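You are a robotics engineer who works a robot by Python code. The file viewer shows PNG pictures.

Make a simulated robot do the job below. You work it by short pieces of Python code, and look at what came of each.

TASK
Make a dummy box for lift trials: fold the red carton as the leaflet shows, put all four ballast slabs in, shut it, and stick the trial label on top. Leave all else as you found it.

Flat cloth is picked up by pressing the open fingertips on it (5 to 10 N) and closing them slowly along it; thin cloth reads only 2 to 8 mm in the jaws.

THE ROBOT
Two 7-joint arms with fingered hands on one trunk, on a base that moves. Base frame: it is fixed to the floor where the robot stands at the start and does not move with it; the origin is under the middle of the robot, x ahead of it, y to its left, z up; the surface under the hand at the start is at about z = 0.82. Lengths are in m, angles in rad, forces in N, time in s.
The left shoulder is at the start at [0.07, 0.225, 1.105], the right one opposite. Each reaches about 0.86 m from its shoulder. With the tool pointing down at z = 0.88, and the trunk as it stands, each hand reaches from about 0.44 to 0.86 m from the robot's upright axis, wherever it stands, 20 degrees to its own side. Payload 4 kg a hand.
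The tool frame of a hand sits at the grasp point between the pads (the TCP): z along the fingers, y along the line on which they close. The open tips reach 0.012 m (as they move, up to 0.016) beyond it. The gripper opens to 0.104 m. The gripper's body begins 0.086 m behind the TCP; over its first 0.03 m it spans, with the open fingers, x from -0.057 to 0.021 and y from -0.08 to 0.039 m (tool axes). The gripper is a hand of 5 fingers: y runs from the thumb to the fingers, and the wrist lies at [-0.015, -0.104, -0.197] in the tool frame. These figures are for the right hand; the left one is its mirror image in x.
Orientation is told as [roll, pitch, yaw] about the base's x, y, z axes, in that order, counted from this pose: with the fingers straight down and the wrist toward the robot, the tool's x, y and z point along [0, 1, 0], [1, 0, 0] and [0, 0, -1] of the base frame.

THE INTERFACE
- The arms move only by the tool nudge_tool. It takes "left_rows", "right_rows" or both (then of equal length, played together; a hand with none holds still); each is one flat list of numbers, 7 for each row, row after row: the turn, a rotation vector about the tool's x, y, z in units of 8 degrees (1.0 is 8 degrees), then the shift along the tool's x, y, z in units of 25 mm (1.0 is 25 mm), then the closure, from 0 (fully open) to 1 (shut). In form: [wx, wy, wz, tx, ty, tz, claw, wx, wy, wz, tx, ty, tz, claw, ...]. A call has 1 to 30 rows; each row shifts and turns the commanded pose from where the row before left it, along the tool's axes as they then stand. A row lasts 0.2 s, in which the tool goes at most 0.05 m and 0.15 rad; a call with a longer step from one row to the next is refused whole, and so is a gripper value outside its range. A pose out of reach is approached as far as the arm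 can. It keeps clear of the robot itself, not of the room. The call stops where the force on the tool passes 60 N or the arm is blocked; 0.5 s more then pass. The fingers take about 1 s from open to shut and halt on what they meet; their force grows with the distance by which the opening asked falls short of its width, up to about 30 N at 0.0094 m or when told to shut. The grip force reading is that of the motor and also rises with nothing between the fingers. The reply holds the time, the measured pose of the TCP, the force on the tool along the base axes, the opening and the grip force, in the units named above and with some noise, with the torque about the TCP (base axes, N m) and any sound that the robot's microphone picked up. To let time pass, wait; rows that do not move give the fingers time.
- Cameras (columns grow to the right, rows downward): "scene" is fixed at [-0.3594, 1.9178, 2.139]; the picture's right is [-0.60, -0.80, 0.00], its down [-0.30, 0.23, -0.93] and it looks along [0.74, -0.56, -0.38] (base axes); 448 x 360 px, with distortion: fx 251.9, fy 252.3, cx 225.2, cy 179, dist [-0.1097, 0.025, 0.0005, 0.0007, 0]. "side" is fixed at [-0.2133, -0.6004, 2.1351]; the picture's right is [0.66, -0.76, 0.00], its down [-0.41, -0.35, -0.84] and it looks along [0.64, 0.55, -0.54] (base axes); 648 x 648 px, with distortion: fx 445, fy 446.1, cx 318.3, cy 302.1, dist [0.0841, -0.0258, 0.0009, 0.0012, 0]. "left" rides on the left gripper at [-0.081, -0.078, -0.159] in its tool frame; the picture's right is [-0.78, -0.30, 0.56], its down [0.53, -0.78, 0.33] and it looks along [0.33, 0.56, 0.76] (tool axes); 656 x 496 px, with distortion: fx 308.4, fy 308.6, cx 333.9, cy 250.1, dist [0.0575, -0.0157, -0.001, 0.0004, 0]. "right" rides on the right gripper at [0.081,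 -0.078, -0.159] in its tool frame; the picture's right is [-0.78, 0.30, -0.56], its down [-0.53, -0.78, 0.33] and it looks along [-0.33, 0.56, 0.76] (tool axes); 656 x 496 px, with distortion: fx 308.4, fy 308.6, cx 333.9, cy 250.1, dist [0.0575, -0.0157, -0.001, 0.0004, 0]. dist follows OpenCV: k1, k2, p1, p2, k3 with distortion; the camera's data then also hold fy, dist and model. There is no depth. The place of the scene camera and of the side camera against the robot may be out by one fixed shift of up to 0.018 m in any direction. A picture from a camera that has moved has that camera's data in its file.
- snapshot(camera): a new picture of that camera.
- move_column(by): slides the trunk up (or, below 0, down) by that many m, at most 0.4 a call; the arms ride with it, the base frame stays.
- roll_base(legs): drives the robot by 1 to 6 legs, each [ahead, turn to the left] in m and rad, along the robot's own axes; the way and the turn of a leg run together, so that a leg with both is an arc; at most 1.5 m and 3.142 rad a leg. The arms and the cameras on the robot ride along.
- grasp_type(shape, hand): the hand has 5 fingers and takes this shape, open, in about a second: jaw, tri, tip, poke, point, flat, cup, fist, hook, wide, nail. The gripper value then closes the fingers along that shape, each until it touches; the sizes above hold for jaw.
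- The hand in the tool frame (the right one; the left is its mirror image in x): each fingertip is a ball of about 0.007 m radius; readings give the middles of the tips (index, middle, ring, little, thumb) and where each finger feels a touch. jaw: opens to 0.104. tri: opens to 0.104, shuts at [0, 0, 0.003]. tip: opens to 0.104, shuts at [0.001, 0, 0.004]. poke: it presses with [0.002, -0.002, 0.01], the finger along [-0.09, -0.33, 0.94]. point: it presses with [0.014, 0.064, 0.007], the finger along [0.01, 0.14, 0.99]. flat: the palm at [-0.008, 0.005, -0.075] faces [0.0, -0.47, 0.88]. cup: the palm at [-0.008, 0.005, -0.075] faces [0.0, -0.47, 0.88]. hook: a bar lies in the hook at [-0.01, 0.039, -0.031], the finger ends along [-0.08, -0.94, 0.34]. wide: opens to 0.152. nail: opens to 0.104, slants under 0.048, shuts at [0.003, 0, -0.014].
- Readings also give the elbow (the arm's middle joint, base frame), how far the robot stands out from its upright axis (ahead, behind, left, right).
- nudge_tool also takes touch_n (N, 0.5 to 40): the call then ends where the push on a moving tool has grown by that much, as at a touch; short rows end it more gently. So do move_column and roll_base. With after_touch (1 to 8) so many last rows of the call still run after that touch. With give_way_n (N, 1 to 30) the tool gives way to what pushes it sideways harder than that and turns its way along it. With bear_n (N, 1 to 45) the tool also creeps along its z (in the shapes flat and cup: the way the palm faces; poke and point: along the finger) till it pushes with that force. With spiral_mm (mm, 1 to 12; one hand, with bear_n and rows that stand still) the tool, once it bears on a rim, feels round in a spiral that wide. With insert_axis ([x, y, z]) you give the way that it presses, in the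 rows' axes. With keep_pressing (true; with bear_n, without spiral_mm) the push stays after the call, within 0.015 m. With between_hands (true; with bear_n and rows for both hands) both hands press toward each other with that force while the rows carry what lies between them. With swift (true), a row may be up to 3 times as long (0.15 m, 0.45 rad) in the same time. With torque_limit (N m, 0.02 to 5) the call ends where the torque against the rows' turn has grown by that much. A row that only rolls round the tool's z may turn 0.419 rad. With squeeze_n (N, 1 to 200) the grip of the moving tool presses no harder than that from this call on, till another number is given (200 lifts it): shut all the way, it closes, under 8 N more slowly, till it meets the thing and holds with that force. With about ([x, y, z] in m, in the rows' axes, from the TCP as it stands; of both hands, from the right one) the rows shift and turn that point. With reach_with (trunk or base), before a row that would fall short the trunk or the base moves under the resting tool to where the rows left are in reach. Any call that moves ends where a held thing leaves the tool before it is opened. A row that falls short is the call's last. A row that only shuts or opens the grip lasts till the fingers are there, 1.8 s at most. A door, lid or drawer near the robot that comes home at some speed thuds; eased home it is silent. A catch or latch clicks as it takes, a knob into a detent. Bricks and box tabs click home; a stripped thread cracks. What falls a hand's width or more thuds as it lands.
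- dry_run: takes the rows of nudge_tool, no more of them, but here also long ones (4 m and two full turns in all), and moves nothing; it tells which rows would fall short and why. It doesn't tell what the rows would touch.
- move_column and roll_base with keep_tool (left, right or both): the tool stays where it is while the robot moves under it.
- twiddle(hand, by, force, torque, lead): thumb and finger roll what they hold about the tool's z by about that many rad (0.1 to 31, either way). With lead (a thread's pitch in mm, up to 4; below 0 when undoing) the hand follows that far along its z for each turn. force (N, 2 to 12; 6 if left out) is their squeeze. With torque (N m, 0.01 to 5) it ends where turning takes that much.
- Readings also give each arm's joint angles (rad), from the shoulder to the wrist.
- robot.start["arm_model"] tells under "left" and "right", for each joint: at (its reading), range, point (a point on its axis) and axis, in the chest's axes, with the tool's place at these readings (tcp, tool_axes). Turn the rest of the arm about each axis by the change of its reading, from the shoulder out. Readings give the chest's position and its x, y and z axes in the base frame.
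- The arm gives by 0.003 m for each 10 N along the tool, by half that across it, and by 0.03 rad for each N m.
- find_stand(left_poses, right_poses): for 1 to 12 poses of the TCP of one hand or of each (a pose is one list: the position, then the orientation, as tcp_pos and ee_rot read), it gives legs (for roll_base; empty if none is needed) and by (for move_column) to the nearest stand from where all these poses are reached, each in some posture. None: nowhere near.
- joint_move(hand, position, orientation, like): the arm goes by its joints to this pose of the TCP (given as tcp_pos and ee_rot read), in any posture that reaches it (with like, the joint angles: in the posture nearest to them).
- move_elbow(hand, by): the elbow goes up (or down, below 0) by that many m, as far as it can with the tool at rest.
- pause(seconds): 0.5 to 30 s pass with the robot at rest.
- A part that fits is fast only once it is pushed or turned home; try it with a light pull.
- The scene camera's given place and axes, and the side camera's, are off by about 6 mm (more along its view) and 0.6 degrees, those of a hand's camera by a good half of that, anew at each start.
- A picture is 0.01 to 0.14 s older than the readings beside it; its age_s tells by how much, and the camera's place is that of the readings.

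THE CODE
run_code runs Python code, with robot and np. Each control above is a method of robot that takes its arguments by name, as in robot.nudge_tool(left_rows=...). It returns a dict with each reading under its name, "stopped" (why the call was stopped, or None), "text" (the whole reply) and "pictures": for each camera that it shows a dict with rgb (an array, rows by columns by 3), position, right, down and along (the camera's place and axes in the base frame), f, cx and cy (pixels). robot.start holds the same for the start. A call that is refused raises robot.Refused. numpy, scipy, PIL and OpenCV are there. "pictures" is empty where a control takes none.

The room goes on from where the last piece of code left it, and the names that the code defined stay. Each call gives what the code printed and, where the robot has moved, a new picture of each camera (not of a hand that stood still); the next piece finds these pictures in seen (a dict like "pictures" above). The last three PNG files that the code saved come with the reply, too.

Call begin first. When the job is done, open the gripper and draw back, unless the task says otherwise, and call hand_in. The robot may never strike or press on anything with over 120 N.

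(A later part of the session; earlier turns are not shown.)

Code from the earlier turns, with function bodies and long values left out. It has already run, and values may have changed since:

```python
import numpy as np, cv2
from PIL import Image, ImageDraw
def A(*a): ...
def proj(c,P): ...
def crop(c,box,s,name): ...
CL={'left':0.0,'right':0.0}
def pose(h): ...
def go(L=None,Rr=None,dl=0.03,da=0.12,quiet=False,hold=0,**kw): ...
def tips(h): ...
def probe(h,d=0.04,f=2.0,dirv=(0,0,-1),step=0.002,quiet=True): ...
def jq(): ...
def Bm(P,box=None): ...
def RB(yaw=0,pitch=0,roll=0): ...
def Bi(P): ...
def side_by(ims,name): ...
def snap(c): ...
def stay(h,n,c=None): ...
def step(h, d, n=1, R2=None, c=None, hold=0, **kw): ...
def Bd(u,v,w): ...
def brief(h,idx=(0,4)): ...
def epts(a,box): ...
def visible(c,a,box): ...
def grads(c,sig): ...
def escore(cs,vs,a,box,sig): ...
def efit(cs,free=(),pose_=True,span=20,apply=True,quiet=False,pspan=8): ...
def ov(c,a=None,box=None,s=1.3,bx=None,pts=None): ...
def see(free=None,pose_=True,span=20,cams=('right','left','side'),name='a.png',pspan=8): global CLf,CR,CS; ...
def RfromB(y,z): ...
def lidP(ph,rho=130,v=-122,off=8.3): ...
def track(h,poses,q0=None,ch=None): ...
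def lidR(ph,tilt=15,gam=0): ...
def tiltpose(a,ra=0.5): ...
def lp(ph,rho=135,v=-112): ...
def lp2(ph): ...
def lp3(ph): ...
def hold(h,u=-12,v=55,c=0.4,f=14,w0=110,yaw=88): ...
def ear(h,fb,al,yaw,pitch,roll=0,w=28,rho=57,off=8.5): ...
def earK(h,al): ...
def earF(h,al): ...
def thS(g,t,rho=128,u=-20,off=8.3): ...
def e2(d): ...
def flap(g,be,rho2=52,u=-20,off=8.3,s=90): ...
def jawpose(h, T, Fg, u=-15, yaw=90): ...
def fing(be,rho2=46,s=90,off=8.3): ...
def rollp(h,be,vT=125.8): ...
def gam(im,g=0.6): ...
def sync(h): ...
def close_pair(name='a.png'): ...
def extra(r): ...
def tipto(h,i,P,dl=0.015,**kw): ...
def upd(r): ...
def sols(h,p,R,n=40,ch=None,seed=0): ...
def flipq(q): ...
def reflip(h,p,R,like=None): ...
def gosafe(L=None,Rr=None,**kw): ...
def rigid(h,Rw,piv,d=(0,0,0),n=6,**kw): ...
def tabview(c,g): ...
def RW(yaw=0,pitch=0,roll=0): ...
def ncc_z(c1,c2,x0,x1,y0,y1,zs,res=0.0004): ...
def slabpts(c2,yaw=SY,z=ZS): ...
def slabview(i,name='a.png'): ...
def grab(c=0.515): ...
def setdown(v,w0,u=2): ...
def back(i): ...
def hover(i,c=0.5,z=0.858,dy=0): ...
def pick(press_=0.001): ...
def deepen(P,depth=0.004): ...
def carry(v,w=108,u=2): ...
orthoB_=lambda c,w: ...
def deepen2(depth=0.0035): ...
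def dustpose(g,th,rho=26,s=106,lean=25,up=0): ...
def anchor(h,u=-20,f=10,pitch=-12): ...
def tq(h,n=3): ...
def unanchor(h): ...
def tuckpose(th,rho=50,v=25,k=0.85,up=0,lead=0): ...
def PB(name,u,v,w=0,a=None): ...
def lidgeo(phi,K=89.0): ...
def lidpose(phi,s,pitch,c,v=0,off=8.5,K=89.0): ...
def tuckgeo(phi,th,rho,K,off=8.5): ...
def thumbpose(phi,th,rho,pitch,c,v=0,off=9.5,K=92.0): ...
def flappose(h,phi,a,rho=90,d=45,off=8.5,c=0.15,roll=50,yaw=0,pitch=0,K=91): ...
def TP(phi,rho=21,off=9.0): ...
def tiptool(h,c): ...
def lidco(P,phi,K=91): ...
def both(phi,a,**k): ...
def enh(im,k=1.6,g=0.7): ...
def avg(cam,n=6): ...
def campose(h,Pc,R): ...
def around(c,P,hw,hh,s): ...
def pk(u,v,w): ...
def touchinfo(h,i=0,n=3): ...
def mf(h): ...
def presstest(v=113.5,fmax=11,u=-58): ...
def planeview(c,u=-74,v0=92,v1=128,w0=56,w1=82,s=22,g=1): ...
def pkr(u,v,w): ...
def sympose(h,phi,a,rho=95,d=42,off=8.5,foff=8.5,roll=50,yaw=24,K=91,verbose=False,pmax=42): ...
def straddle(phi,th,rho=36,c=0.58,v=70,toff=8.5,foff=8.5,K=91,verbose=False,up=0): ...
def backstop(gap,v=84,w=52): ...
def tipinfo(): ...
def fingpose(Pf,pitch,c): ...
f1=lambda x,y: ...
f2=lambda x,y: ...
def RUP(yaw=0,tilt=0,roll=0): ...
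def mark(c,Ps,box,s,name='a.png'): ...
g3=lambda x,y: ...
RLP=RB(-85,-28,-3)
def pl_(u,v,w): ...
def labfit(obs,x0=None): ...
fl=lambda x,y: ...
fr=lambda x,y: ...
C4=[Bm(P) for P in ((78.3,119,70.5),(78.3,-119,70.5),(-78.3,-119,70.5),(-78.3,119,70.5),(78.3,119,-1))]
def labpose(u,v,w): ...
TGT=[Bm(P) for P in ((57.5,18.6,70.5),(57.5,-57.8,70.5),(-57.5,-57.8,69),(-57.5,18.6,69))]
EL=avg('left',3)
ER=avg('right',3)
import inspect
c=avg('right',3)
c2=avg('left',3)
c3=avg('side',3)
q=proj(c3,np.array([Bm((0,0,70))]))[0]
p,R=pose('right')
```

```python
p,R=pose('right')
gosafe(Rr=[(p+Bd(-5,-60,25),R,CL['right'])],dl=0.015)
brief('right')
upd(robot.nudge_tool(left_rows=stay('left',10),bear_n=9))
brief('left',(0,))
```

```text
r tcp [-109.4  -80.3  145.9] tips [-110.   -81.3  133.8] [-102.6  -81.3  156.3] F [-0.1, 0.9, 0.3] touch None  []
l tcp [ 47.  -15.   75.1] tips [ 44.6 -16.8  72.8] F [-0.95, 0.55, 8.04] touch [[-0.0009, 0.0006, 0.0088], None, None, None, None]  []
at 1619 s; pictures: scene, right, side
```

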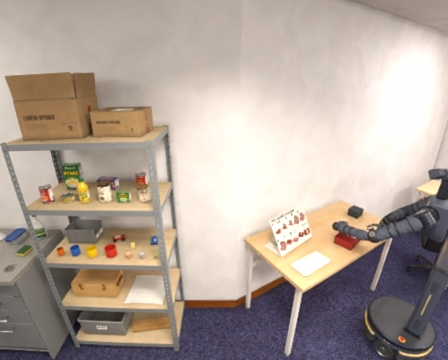

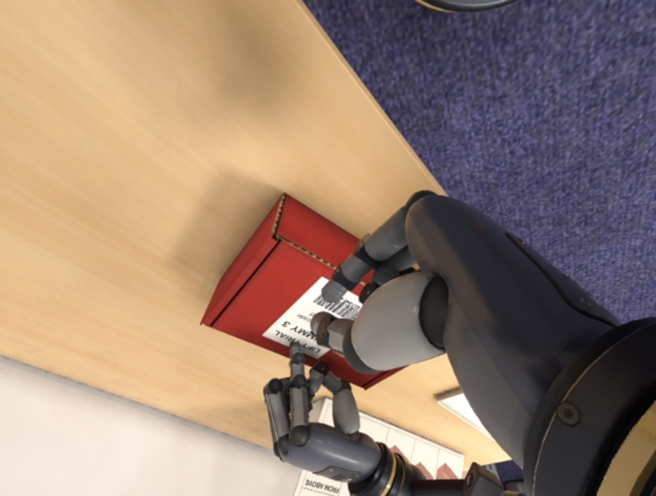

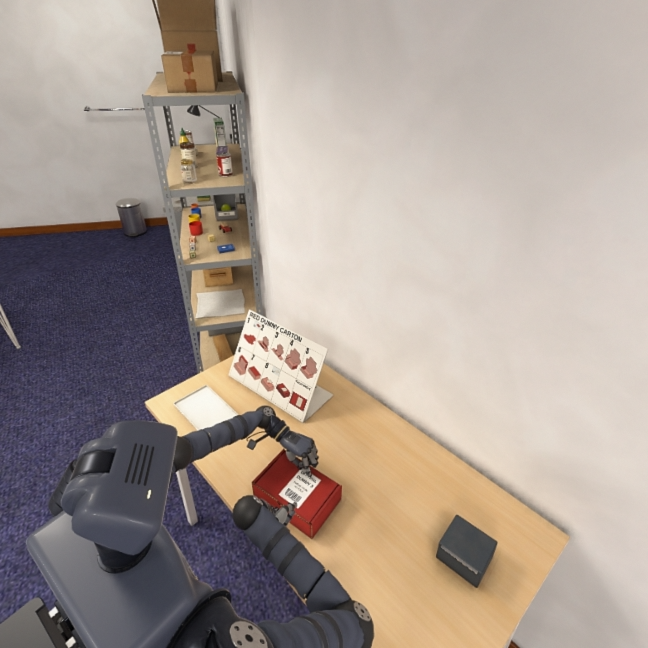

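```python
def presslab(u,v,f=8,n=8):
    t=Bi(tips('left')[0])
    p,R=pose('left')
    gosafe(L=[(p+A(0,0,0.012),R,1.0),pl_(u,v,84),pl_(u,v,78)],dl=0.012)
    probe('left',0.012,2.0)
    brief('left',(0,))
    upd(robot.nudge_tool(left_rows=stay('left',n),bear_n=f))
    brief('left',(0,))
presslab(0,-20)
presslab(-42,-20)
c2=avg('left',2); Image.fromarray(c2['rgb']).save('b.png')
```

```text
l tcp [  1.2 -13.9  76.7] tips [ -0.7 -17.4  74.1] F [0.3, 0.2, 1.4] touch [[-0.0024, -0.0009, 0.0092], None, None, None, None] stopped in row 2 (left hand): the force on the tool changed by as much as was asked; the commanded pose now lies on the row's line, as far along as the tool got []
l tcp [  0.3 -15.2  75.4] tips [ -2.2 -17.7  72.8] F [-0.41, 0.8, 6.65] touch [[0.0001, 0.003, 0.0095], None, None, None, None]  []
l tcp [-40.5 -13.   74.5] tips [-43. -14.  72.] F [0.3, 0.6, 0.7] touch [[-0.0025, -0.0031, 0.0079], None, None, None, None] stopped in row 2 (left hand): the force on the tool changed by as much as was asked; the commanded pose now lies on the row's line, as far along as the tool got []
l tcp [-40.5 -14.   74. ] tips [-42.1 -17.   71.6] F [-1.05, 1.39, 6.55] touch [[0.0007, 0.0024, 0.0097], None, None, None, None]  []
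at 1628 s; pictures: scene, left, side, b.png
```

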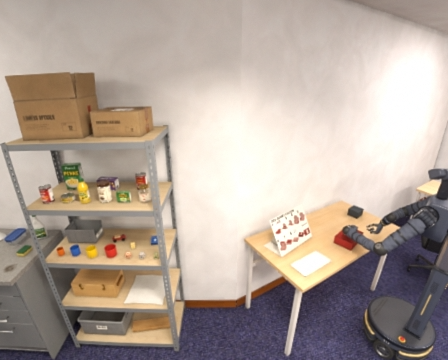

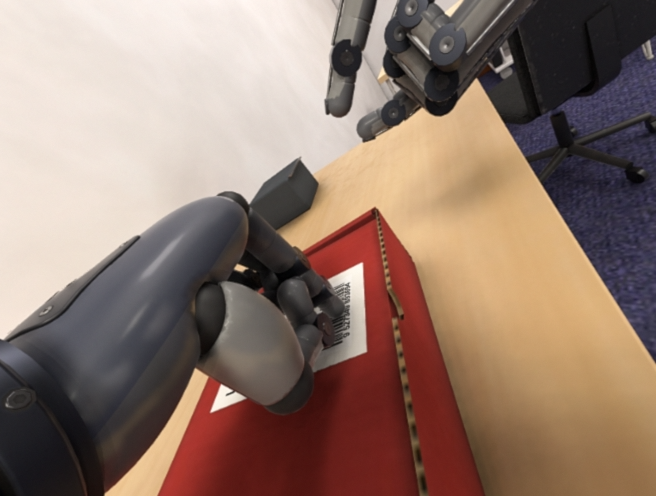

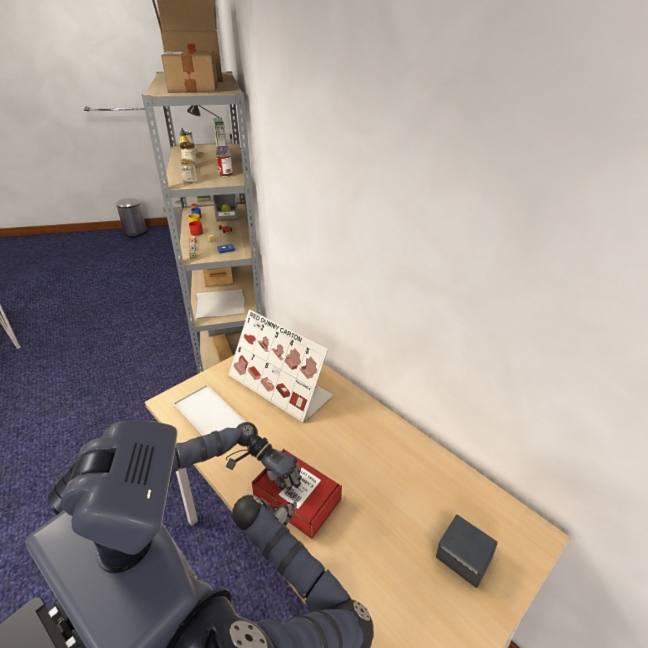

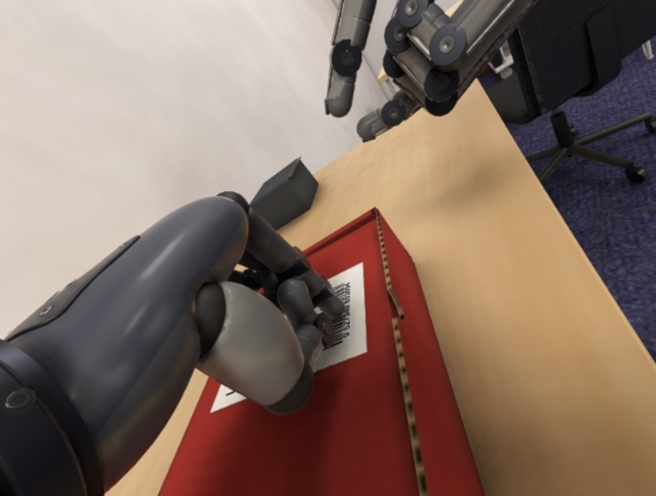

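```python
p,R=pose('right')
gosafe(Rr=[(p+Bd(10,-70,15),R,CL['right'])],dl=0.02)
for (u,v) in [(-45,-48),(0,-48),(45,-48),(45,6),(0,6),(-45,6)]:
    presslab(u,v,9,8)
p,R=pose('left')
gosafe(L=[(p+A(0,0,0.015),R,1.0),pl_(20,40,130)],dl=0.015)
c2=avg('left',3); Image.fromarray(c2['rgb']).save('b.png')
```

```text
l tcp [-41.4 -45.4  74.7] tips [-43.2 -47.3  72.1] F [0.1, 0.3, 1.4] touch [[-0.0013, -0.0019, 0.0081], None, None, None, None] stopped in row 3 (left hand): the force on the tool changed by as much as was asked; the commanded pose now lies on the row's line, as far along as the tool got []
l tcp [-41.3 -43.2  73.5] tips [-43.1 -45.1  70.9] F [-0.59, 0.34, 7.58] touch [[-0.0006, -0.0007, 0.0081], None, None, None, None]  []
l tcp [  0.9 -41.6  76.2] tips [ -0.9 -42.9  73.6] F [1.7, 0.4, 1.7] touch [[-0.0023, -0.0035, 0.0082], None, None, None, None] stopped in row 2 (left hand): the force on the tool changed by as much as was asked; the commanded pose now lies on the row's line, as far along as the tool got []
l tcp [  0.9 -42.6  73.7] tips [ -1.2 -44.1  70.7] F [-0.08, -0.02, 7.38] touch [[-0.0014, -0.0011, 0.007], None, None, None, None]  []
l tcp [ 45.8 -41.3  77.6] tips [ 44.2 -45.1  75.3] F [0.2, 0.4, 0.7] touch [[-0.0013, 0.0001, 0.0092], None, None, None, None] stopped in row 2 (left hand): the force on the tool changed by as much as was asked; the commanded pose now lies on the row's line, as far along as the tool got []
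l tcp [ 48.  -44.7  76.5] tips [ 46.4 -48.5  74.3] F [-0.51, -1.01, 7.8] touch [[0.0, 0.0037, 0.0102], None, None, None, None]  []
l tcp [44.8 14.5 77.5] tips [42.4 12.5 75.5] F [0.0, 0.2, 1.1] touch [[-0.002, -0.0024, 0.0081], None, None, None, None] stopped in row 2 (left hand): the force on the tool changed by as much as was asked; the commanded pose now lies on the row's line, as far along as the tool got []
l tcp [45.1 13.4 76.8] tips [43.3 12.7 74.3] F [-0.33, 1.31, 7.85] touch [[0.0, 0.0003, 0.008], None, None, None, None]  []
l tcp [-0.4 11.3 75.9] tips [-2.9  9.1 74.5] F [0.5, 0.0, 0.5] touch [[-0.002, -0.0011, 0.0076], None, None, None, None] stopped in row 2 (left hand): the force on the tool changed by as much as was asked; the commanded pose now lies on the row's line, as far along as the tool got []
l tcp [ 0.1 11.6 75.1] tips [-2.5  9.5 72.9] F [-1.37, 0.77, 7.17] touch [[-0.0011, 0.0011, 0.0085], None, None, None, None]  []
l tcp [-42.9  12.4  74.9] tips [-44.9   9.8  72.2] F [-0.7, -0.1, 0.7] touch [[-0.002, -0.0025, 0.0078], None, None, None, None] stopped in row 2 (left hand): the force on the tool changed by as much as was asked; the commanded pose now lies on the row's line, as far along as the tool got []
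l tcp [-43.7  12.1  74.8] tips [-45.6   9.5  72.1] F [-1.71, 1.37, 7.58] touch [[-0.0001, 0.0011, 0.0087], None, None, None, None]  []
at 1658 s; pictures: scene, right, left, side, b.png
```

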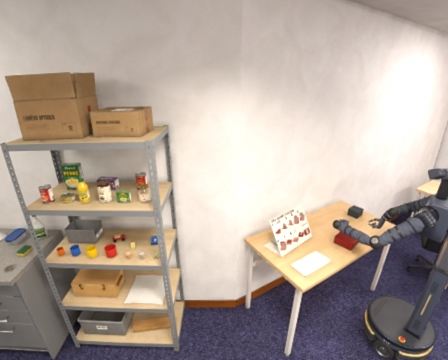

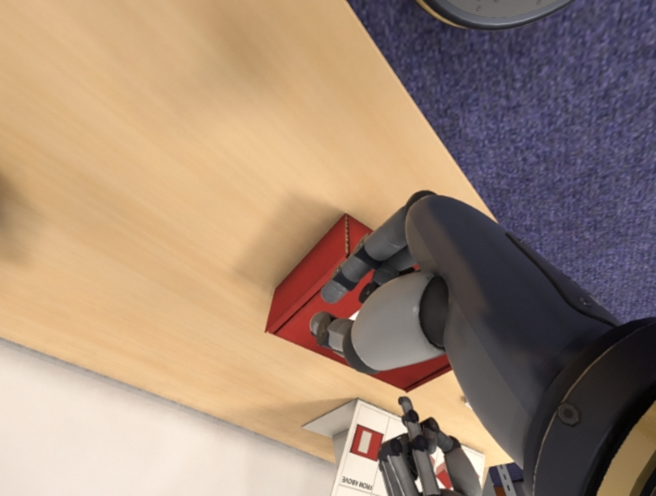

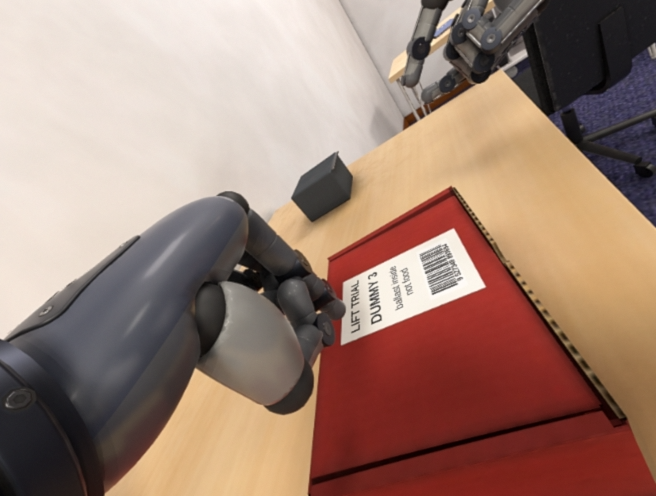

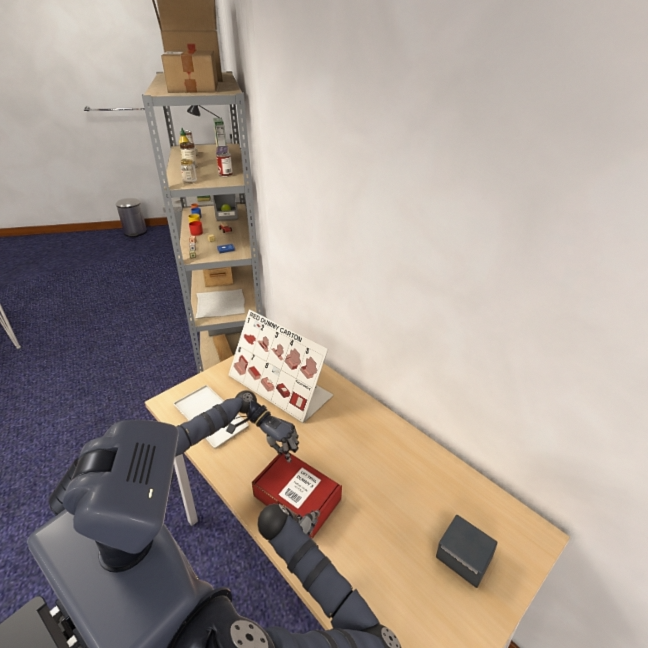

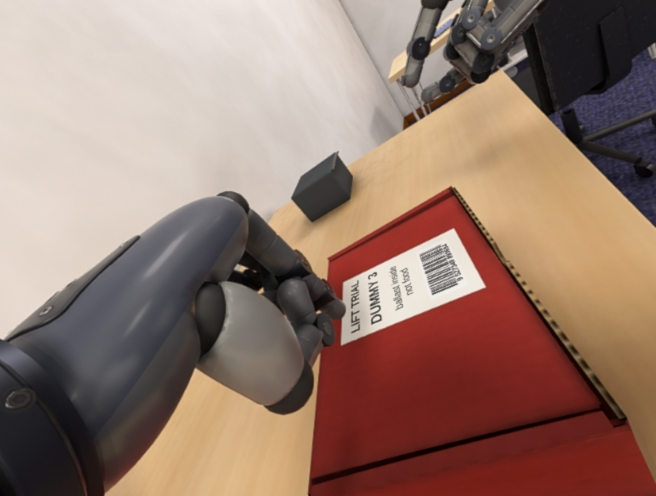

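```python
gosafe(L=[pl_(70,30,170)],dl=0.02)
c=avg('left',5)
import cv2
def topview(c,w=69.5,s=4,U=100,V=140):
    vv,uu=np.meshgrid(np.linspace(V,-V,2*V*s),np.linspace(U,-U,2*U*s))
    P=Bm((0,0,w))+np.outer(uu.ravel(),Bd(1,0,0))+np.outer(vv.ravel(),Bd(0,1,0))
    q=proj(c,P).astype(np.float32)
    return cv2.remap(c['rgb'],q[:,0].reshape(vv.shape),q[:,1].reshape(vv.shape),cv2.INTER_CUBIC)
im=topview(c)
im2=im.copy()
T=[Bi(t) for t in TGT]; C=[Bi(t) for t in C4[:4]]
def px(p): return (int((140-p[1])*4),int((100-p[0])*4))
for P,col in ((T,(0,255,0)),(C,(0,255,255))):
    for i in range(4): cv2.line(im2,px(P[i]),px(P[(i+1)%4]),col,1)
Image.fromarray(im2).save('a.png')
print(T,C)
```

```text
[array([57.5, 18.6, 70.5]), array([ 57.5, -57.8,  70.5]), array([-57.5, -57.8,  69. ]), array([-57.5,  18.6,  69. ])] [array([ 78.3, 119. ,  70.5]), array([  78.3, -119. ,   70.5]), array([ -78.3, -119. ,   70.5]), array([-78.3, 119. ,  70.5])]
at 1659 s; pictures: scene, left, side, a.png
```

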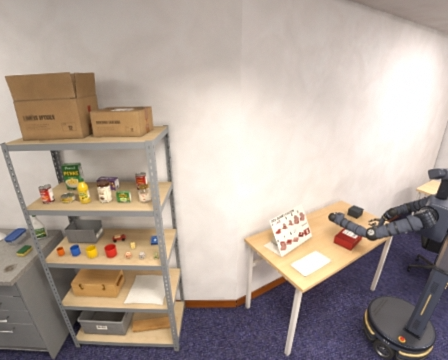

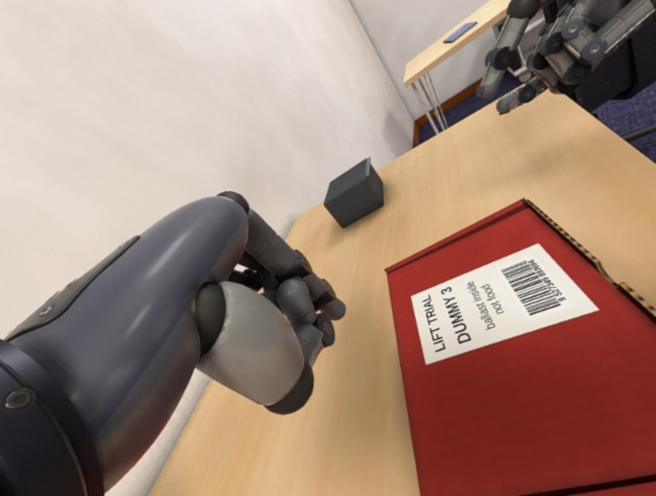

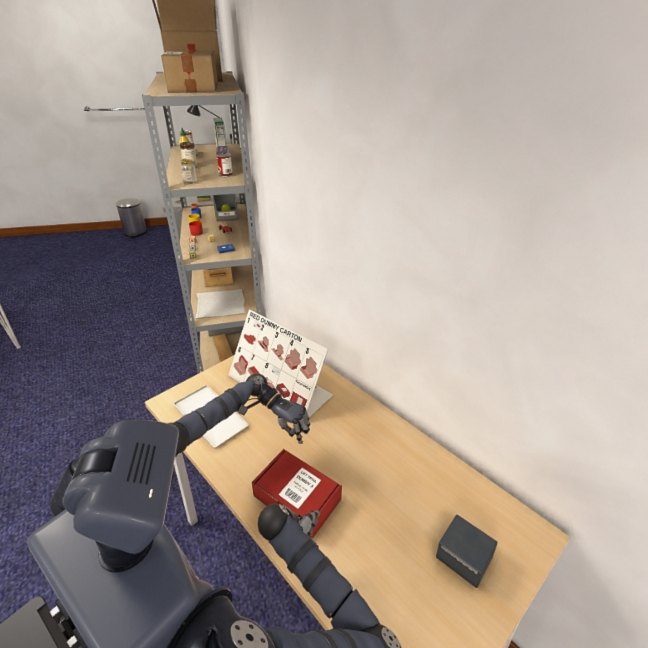

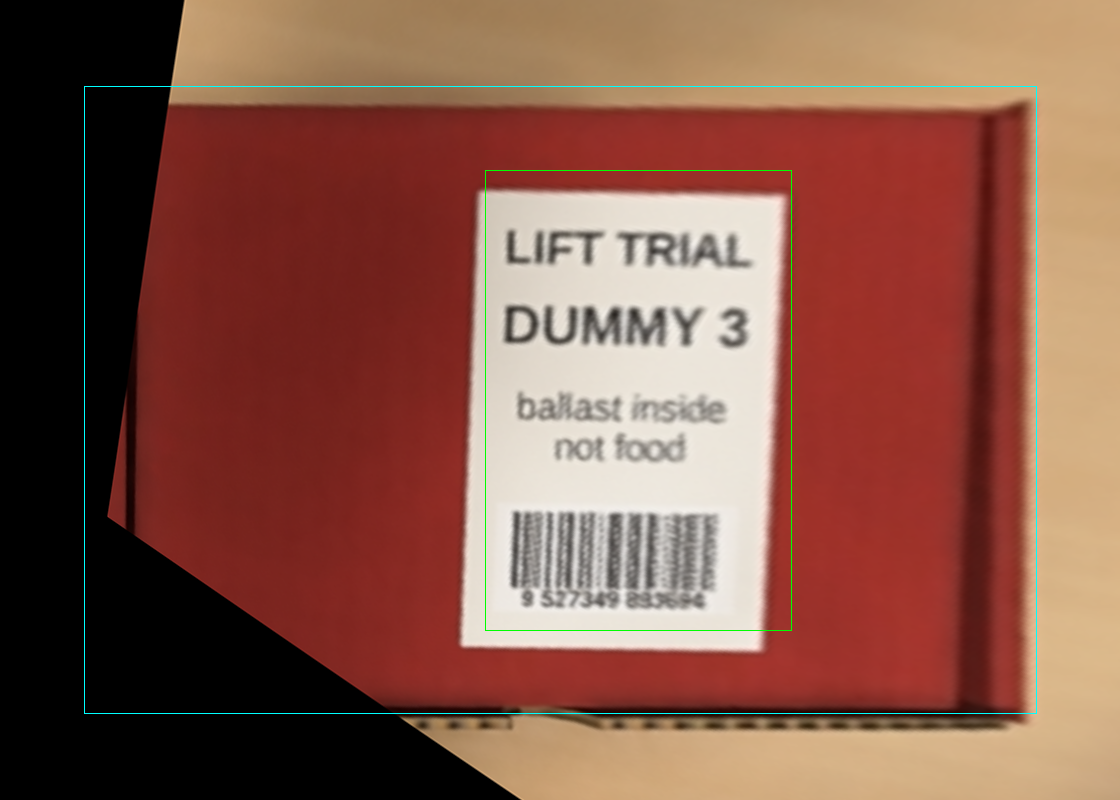

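```python
im_before=im.copy(); c_before=c
gosafe(L=[pl_(0,-8,100),pl_(0,-8,79)],dl=0.02)
probe('left',0.012,2.0)
upd(robot.nudge_tool(left_rows=stay('left',6),bear_n=3)); brief('left',(0,))
for i in range(2):
    step('left',Bd(0,-7,0),n=5,hold=2,bear_n=3); brief('left',(0,))
p,R=pose('left')
gosafe(L=[(p+A(0,0,0.015),R,1.0),pl_(70,30,170)],dl=0.02)
c=avg('left',5); im=topview(c)
Image.fromarray(np.vstack([im_before[50:760],im[50:760]])).save('a.png')
```

```text
l tcp [ 1.9 -1.2 75.2] tips [-0.1 -4.1 73.3] F [0.06, 0.2, 2.1] touch [[-0.0023, -0.0017, 0.0075], None, None, None, None]  []
l tcp [ 2.5 -8.7 74.9] tips [  0.8 -12.6  72.9] F [-0.05, 0.91, 2.82] touch [[-0.0019, 0.0002, 0.008], None, None, None, None]  []
l tcp [  2.2 -15.2  75.6] tips [  1.3 -21.6  74.2] F [-0.27, 0.96, 2.18] touch [[-0.0002, 0.0035, 0.0095], None, None, None, None]  []
at 1670 s; pictures: scene, side, a.png
```

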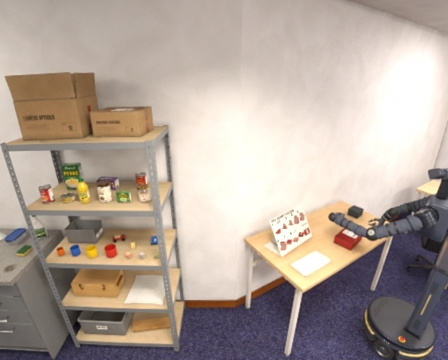

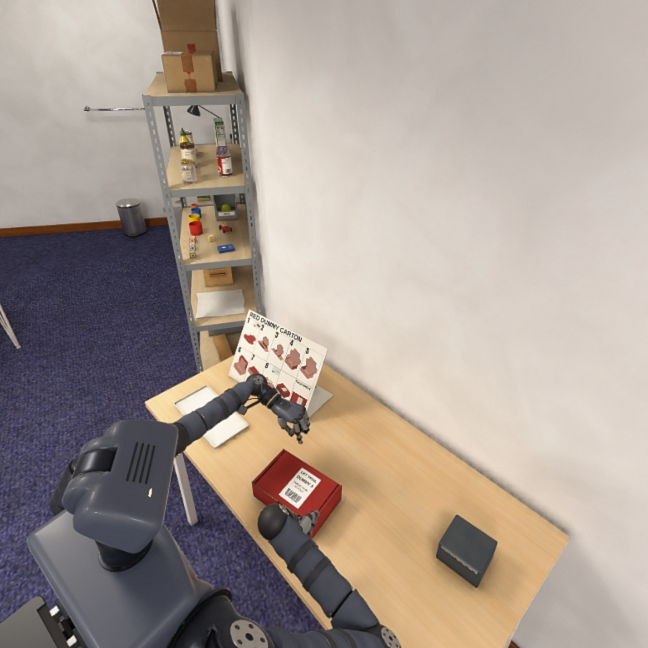

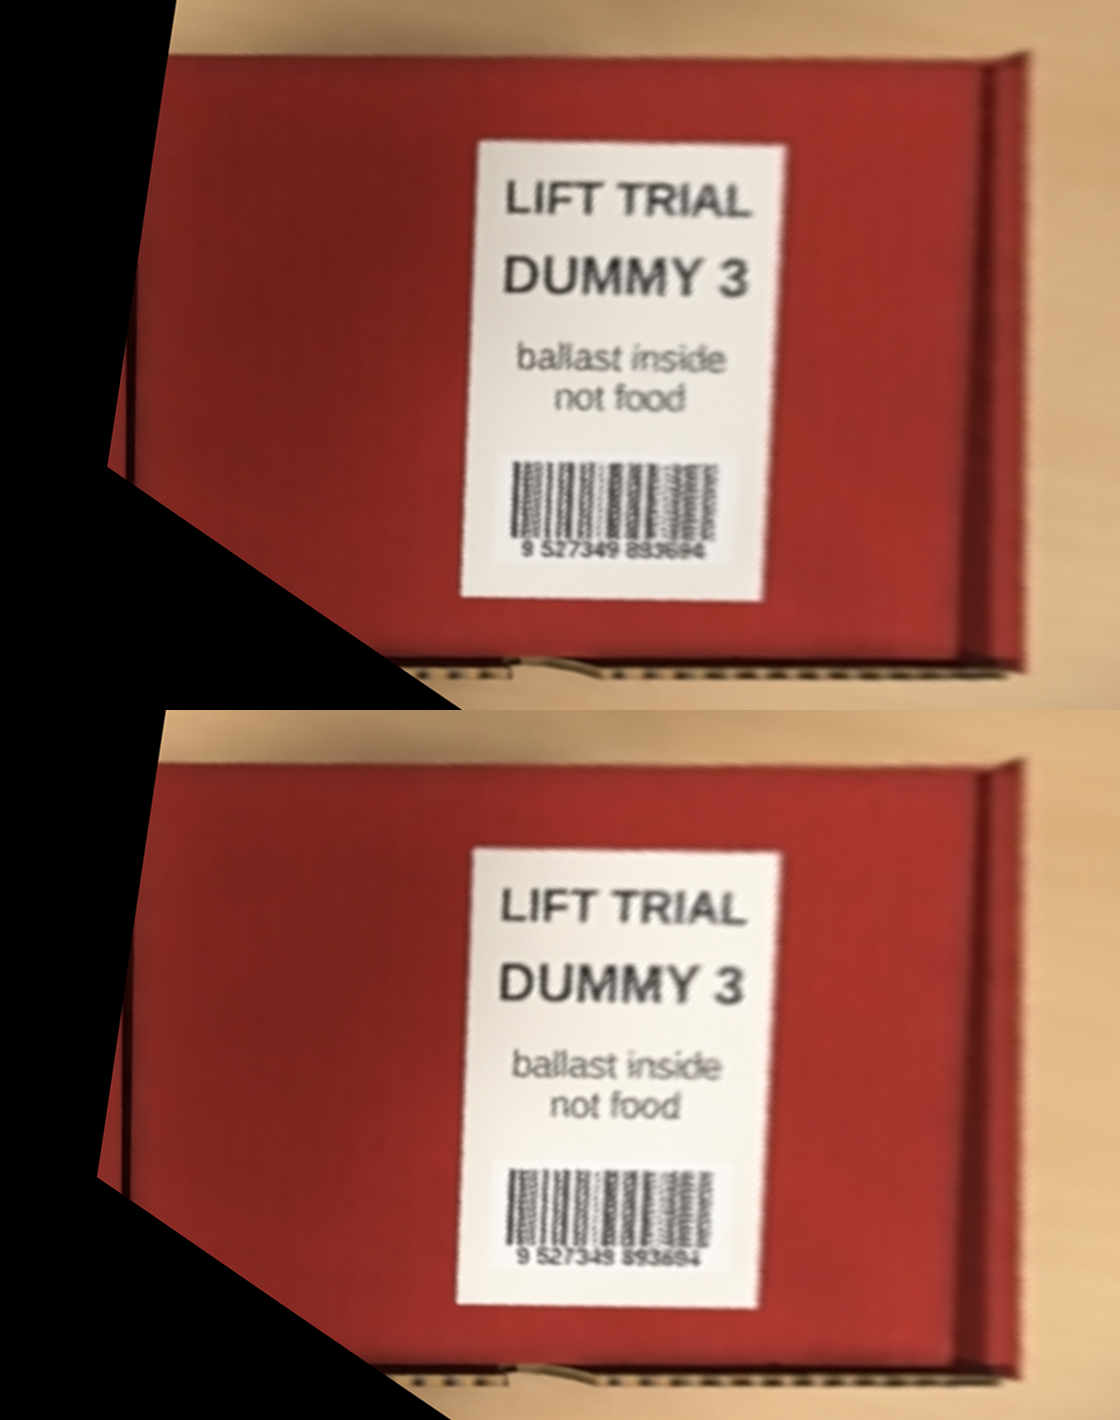

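```python
gosafe(L=[pl_(46,10,100),pl_(46,10,80)],dl=0.02)
probe('left',0.012,2.0)
upd(robot.nudge_tool(left_rows=stay('left',7),bear_n=8,keep_pressing=True)); brief('left',(0,))
step('left',Bd(0,-58,0),n=14,hold=2,bear_n=8,keep_pressing=True); brief('left',(0,))
step('left',Bd(-22,0,-0.5),n=6,hold=2,bear_n=8,keep_pressing=True); brief('left',(0,))
step('left',Bd(0,58,0),n=14,hold=2,bear_n=8); brief('left',(0,))
c=avg('left',2); Image.fromarray(topview(c)).save('a.png')
```

```text
l tcp [47.9 14.6 76.7] tips [46.6 13.2 74.2] F [-0.63, 1.32, 6.25] touch [[-0.0012, 0.0025, 0.0087], None, None, None, None]  []
l tcp [ 48.7 -41.7  77.1] tips [ 47.7 -42.9  74.6] F [0.46, 1.95, 8.22] touch [[-0.0016, 0.0002, 0.0093], None, None, None, None]  []
l tcp [ 27.9 -43.8  74.8] tips [ 26.6 -48.9  72.4] F [2.35, 0.51, 8.03] touch [[-0.001, 0.0034, 0.0085], None, None, None, None]  []
l tcp [26.3  9.8 75.7] tips [25.1  9.1 73.1] F [-0.19, -4.21, 9.94] touch [[-0.002, -0.001, 0.0071], None, None, None, None]  []
at 1683 s; pictures: scene, left, side, a.png
```

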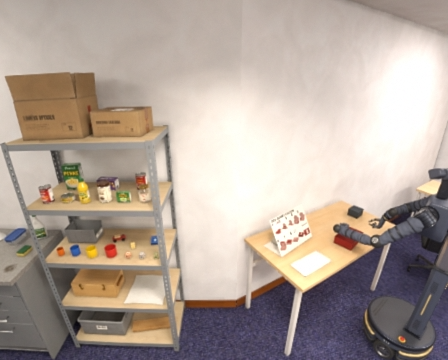

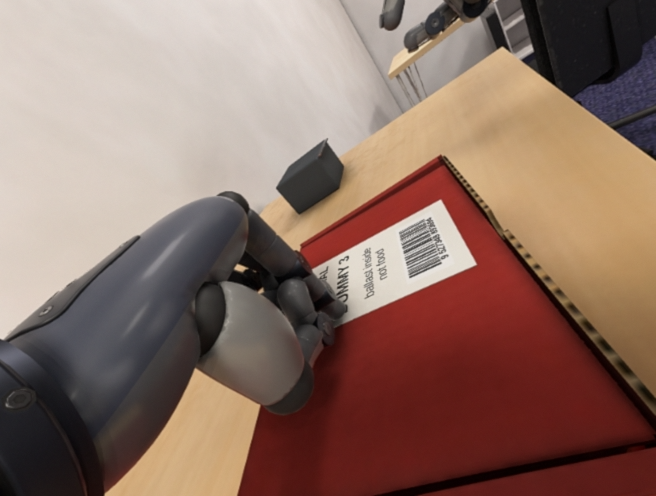

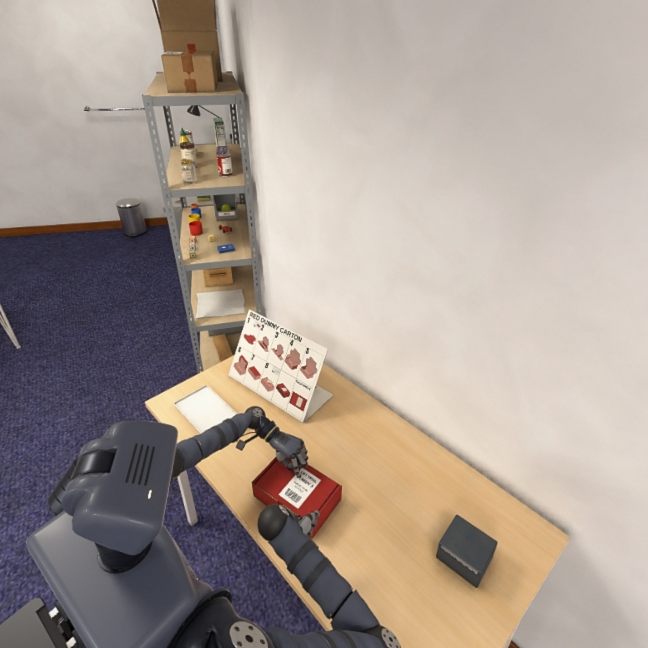

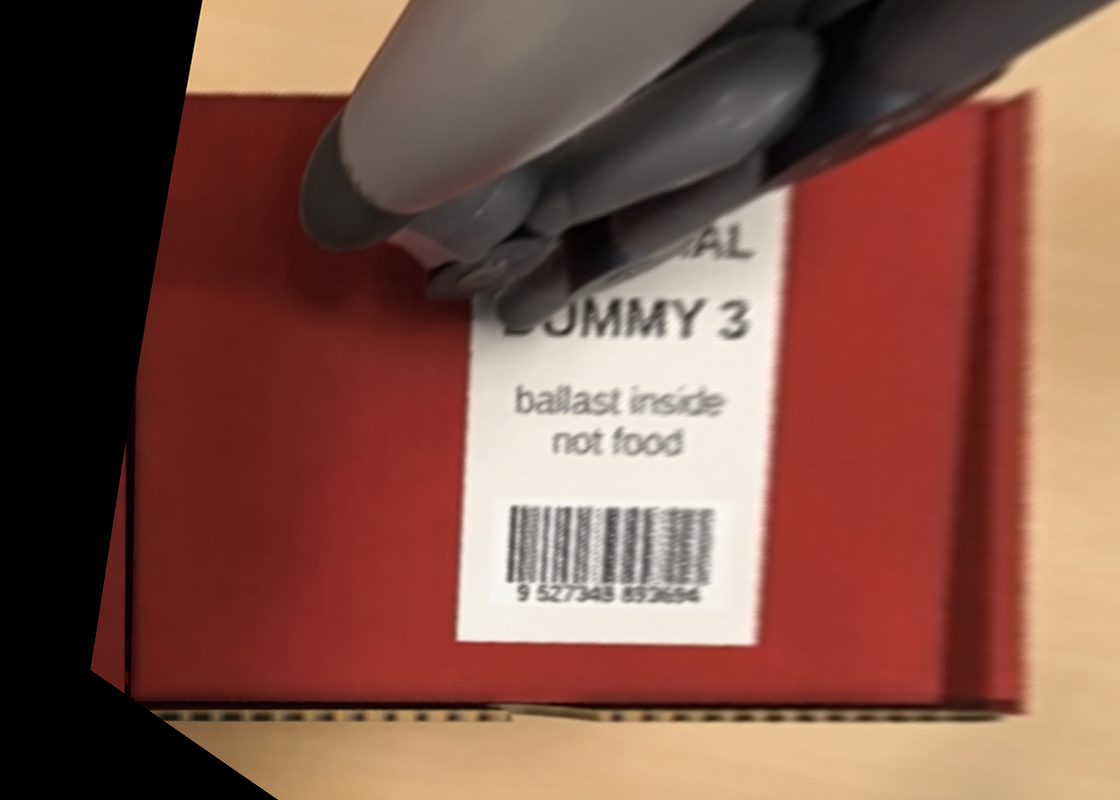

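```python
upd(robot.nudge_tool(left_rows=stay('left',3),bear_n=8,keep_pressing=True))
step('left',Bd(-23,0,-0.5),n=6,hold=1,bear_n=8,keep_pressing=True); brief('left',(0,))
step('left',Bd(0,-55,0),n=14,hold=2,bear_n=8,keep_pressing=True); brief('left',(0,))
step('left',Bd(-24,0,-0.5),n=6,hold=2,bear_n=8,keep_pressing=True); brief('left',(0,))
step('left',Bd(0,58,0),n=14,hold=2,bear_n=8,keep_pressing=True); brief('left',(0,))
u0=Bi(tips('left')[0])[0]
step('left',Bd(-48-u0,0,-0.5),n=6,hold=2,bear_n=8,keep_pressing=True); brief('left',(0,))
step('left',Bd(0,-55,0),n=14,hold=2,bear_n=8); brief('left',(0,))
p,R=pose('left')
gosafe(L=[(p+A(0,0,0.015),R,1.0),pl_(70,30,170)],dl=0.02)
c=avg('left',5); im=topview(c)
Image.fromarray(np.vstack([im_before[50:760],im[50:760]])).save('a.png')
```

```text
l tcp [ 5.  14.9 73.9] tips [ 3.4  9.6 72.3] F [3.1, 1.3, 8.1] touch [[-0.0013, 0.0019, 0.0078], None, None, None, None]  []
l tcp [  2.2 -40.2  75. ] tips [  0.  -44.5  73.3] F [-0.47, 3.09, 6.9] touch [[-0.0007, 0.0008, 0.0081], None, None, None, None]  []
l tcp [-18.2 -42.8  73.1] tips [-19.9 -49.4  72.2] F [3.51, -0.39, 8.05] touch [[-0.0012, 0.0019, 0.008], None, None, None, None]  []
l tcp [-21.6  13.4  72.5] tips [-24.    9.1  70.3] F [0.31, -4.3, 9.22] touch [[-0.0011, 0.0002, 0.0082], None, None, None, None]  []
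l tcp [-43.   16.1  72.2] tips [-44.4  12.6  69.5] F [3.25, 0.88, 8.41] touch [[-0.0012, 0.0, 0.0078], None, None, None, None]  []
l tcp [-45.  -38.3  72.4] tips [-46.4 -41.8  69.7] F [-0.96, 2.74, 6.7] touch [[-0.0009, 0.0, 0.0083], None, None, None, None]  []
at 1703 s; pictures: scene, left, side, a.png
```

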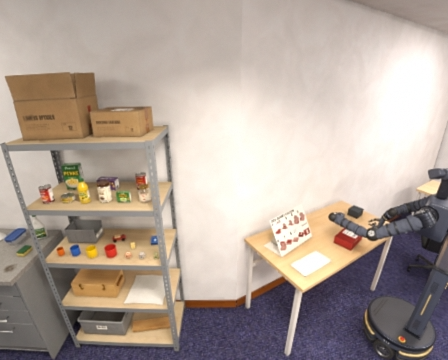

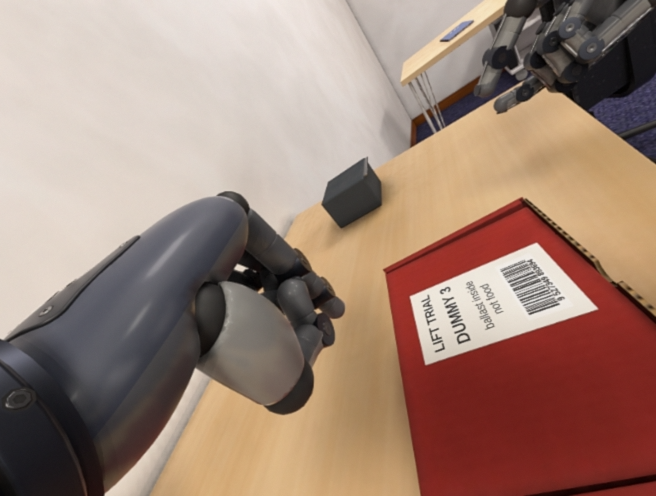

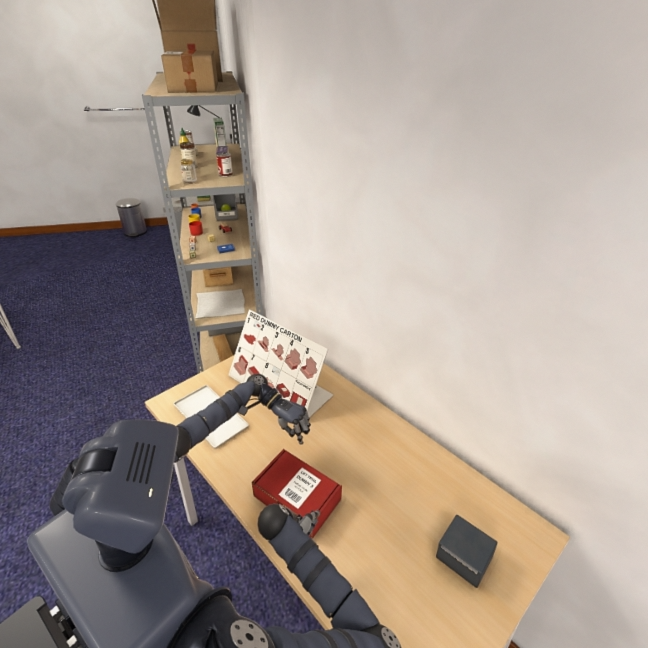

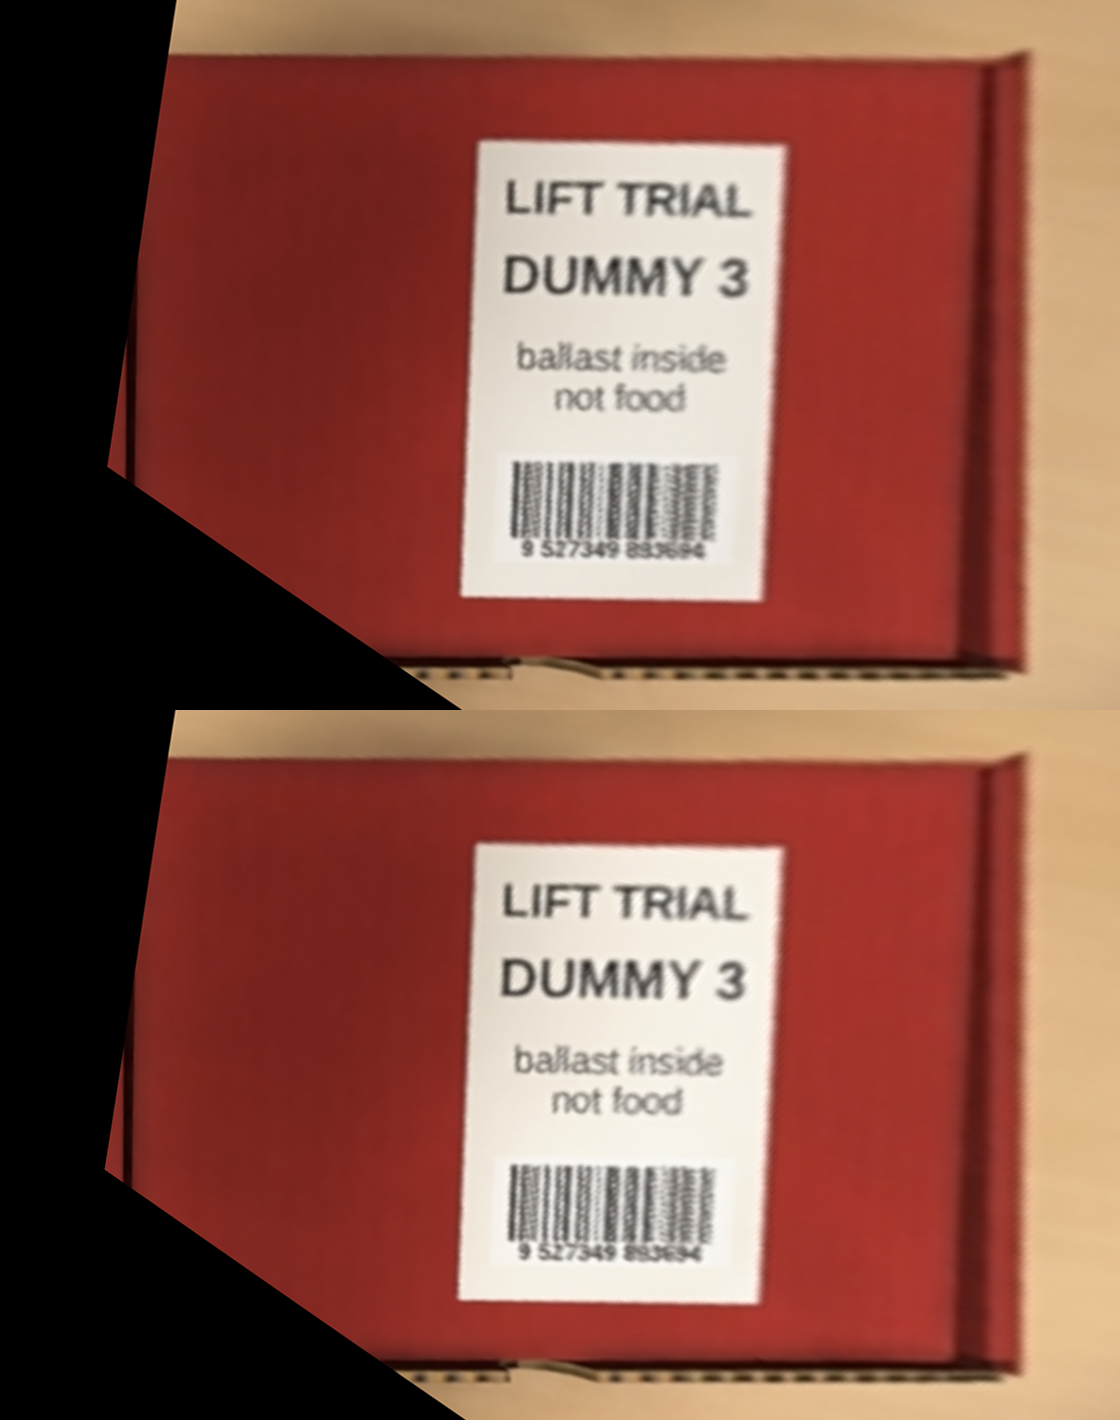

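```python
for h in ('left','right'):
    c=snap(h); print(h,'cam',Bi(c['position']),'tcp',Bi(pose(h)[0]),'along',np.round(c['along'],2),'q',jq(h))
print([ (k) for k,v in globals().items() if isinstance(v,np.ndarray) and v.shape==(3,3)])
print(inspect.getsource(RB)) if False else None
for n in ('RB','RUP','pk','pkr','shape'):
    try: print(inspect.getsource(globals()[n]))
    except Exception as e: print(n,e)
for yaw,pit in [(-30,-28),(0,-28),(15,-28),(0,-45),(15,-45),(25,-50),(-15,-45)]:
    R=RB(yaw,pit,0); t=A(-0.081,-0.078,-0.159); al=R@A(0.33,0.56,0.76)
    print(yaw,pit,'tcp-cam',np.round(Bi(Bm((0,0,0))-R@t)),'along',np.round(al,2))
```

```text
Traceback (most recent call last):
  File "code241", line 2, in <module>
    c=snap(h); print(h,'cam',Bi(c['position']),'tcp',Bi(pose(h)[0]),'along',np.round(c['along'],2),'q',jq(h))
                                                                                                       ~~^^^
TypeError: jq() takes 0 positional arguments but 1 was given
at 1703 s; pictures: none, as the robot has not moved
```

```python
for h in ('left','right'):
    c=snap(h); print(h,'cam',Bi(c['position']),'tcp',Bi(pose(h)[0]),'along',np.round(c['along'],2))
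jq()
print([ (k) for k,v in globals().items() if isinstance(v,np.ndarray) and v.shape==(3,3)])
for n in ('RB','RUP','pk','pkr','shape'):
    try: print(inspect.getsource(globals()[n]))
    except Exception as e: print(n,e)
for yaw,pit in [(-30,-28),(0,-28),(15,-28),(0,-45),(15,-45),(25,-50),(-15,-45)]:
    R=RB(yaw,pit,0); t=A(-0.081,-0.078,-0.159); al=R@A(0.33,0.56,0.76)
    print(yaw,pit,'tcp-cam',np.round(Bi(Bm((0,0,0))-R@t)),'along',np.round(al,2))
```

```text
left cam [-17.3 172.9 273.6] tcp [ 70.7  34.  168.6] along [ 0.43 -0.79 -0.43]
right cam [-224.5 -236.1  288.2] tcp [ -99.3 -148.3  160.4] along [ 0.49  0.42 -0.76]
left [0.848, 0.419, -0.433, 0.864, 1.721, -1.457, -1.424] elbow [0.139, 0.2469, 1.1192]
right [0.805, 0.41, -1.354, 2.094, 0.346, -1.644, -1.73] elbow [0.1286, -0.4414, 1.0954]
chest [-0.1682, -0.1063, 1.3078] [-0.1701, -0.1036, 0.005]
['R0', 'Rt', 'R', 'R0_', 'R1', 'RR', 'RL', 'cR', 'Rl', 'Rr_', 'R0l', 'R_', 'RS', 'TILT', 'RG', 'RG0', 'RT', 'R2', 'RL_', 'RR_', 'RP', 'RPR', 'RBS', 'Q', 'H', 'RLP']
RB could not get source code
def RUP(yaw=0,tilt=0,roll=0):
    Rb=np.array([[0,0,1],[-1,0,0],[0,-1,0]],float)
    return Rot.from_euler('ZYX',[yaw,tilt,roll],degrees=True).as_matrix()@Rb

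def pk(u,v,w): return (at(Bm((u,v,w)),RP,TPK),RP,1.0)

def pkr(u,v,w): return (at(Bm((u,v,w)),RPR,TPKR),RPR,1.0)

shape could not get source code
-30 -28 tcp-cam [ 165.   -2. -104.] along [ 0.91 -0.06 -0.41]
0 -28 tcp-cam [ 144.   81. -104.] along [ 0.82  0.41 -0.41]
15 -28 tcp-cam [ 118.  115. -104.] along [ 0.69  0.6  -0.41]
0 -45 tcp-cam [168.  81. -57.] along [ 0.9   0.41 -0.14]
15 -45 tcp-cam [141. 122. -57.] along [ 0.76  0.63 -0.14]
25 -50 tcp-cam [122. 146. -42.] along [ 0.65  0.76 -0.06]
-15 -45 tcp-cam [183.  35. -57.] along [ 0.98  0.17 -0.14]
at 1703 s; pictures: none, as the robot has not moved
```

```python
Rv=RB(-5,-36,0)
pv=campose('left',(-165,122,150),Rv); print('tcp',Bi(pv))
Rm=RB(-45,-32,0)
gosafe(L=[(Bm((40,150,190)),Rm,1.0),(pv+A(0,0,0.06),Rv,1.0),(pv,Rv,1.0)],dl=0.025)
brief('left',(0,))
c=avg('left',8); Image.fromarray(c['rgb']).save('b.png')
planeview(c,u=-76).save('a.png')
```

```text
tcp [ -2.  189.   67.2]
l tcp [ -3.2 188.4  65.9] tips [ -0.6 185.5  64.4] F [-0.4, -0.1, 1.0] touch None  []
at 1706 s; pictures: scene, left, side, b.png, a.png
```

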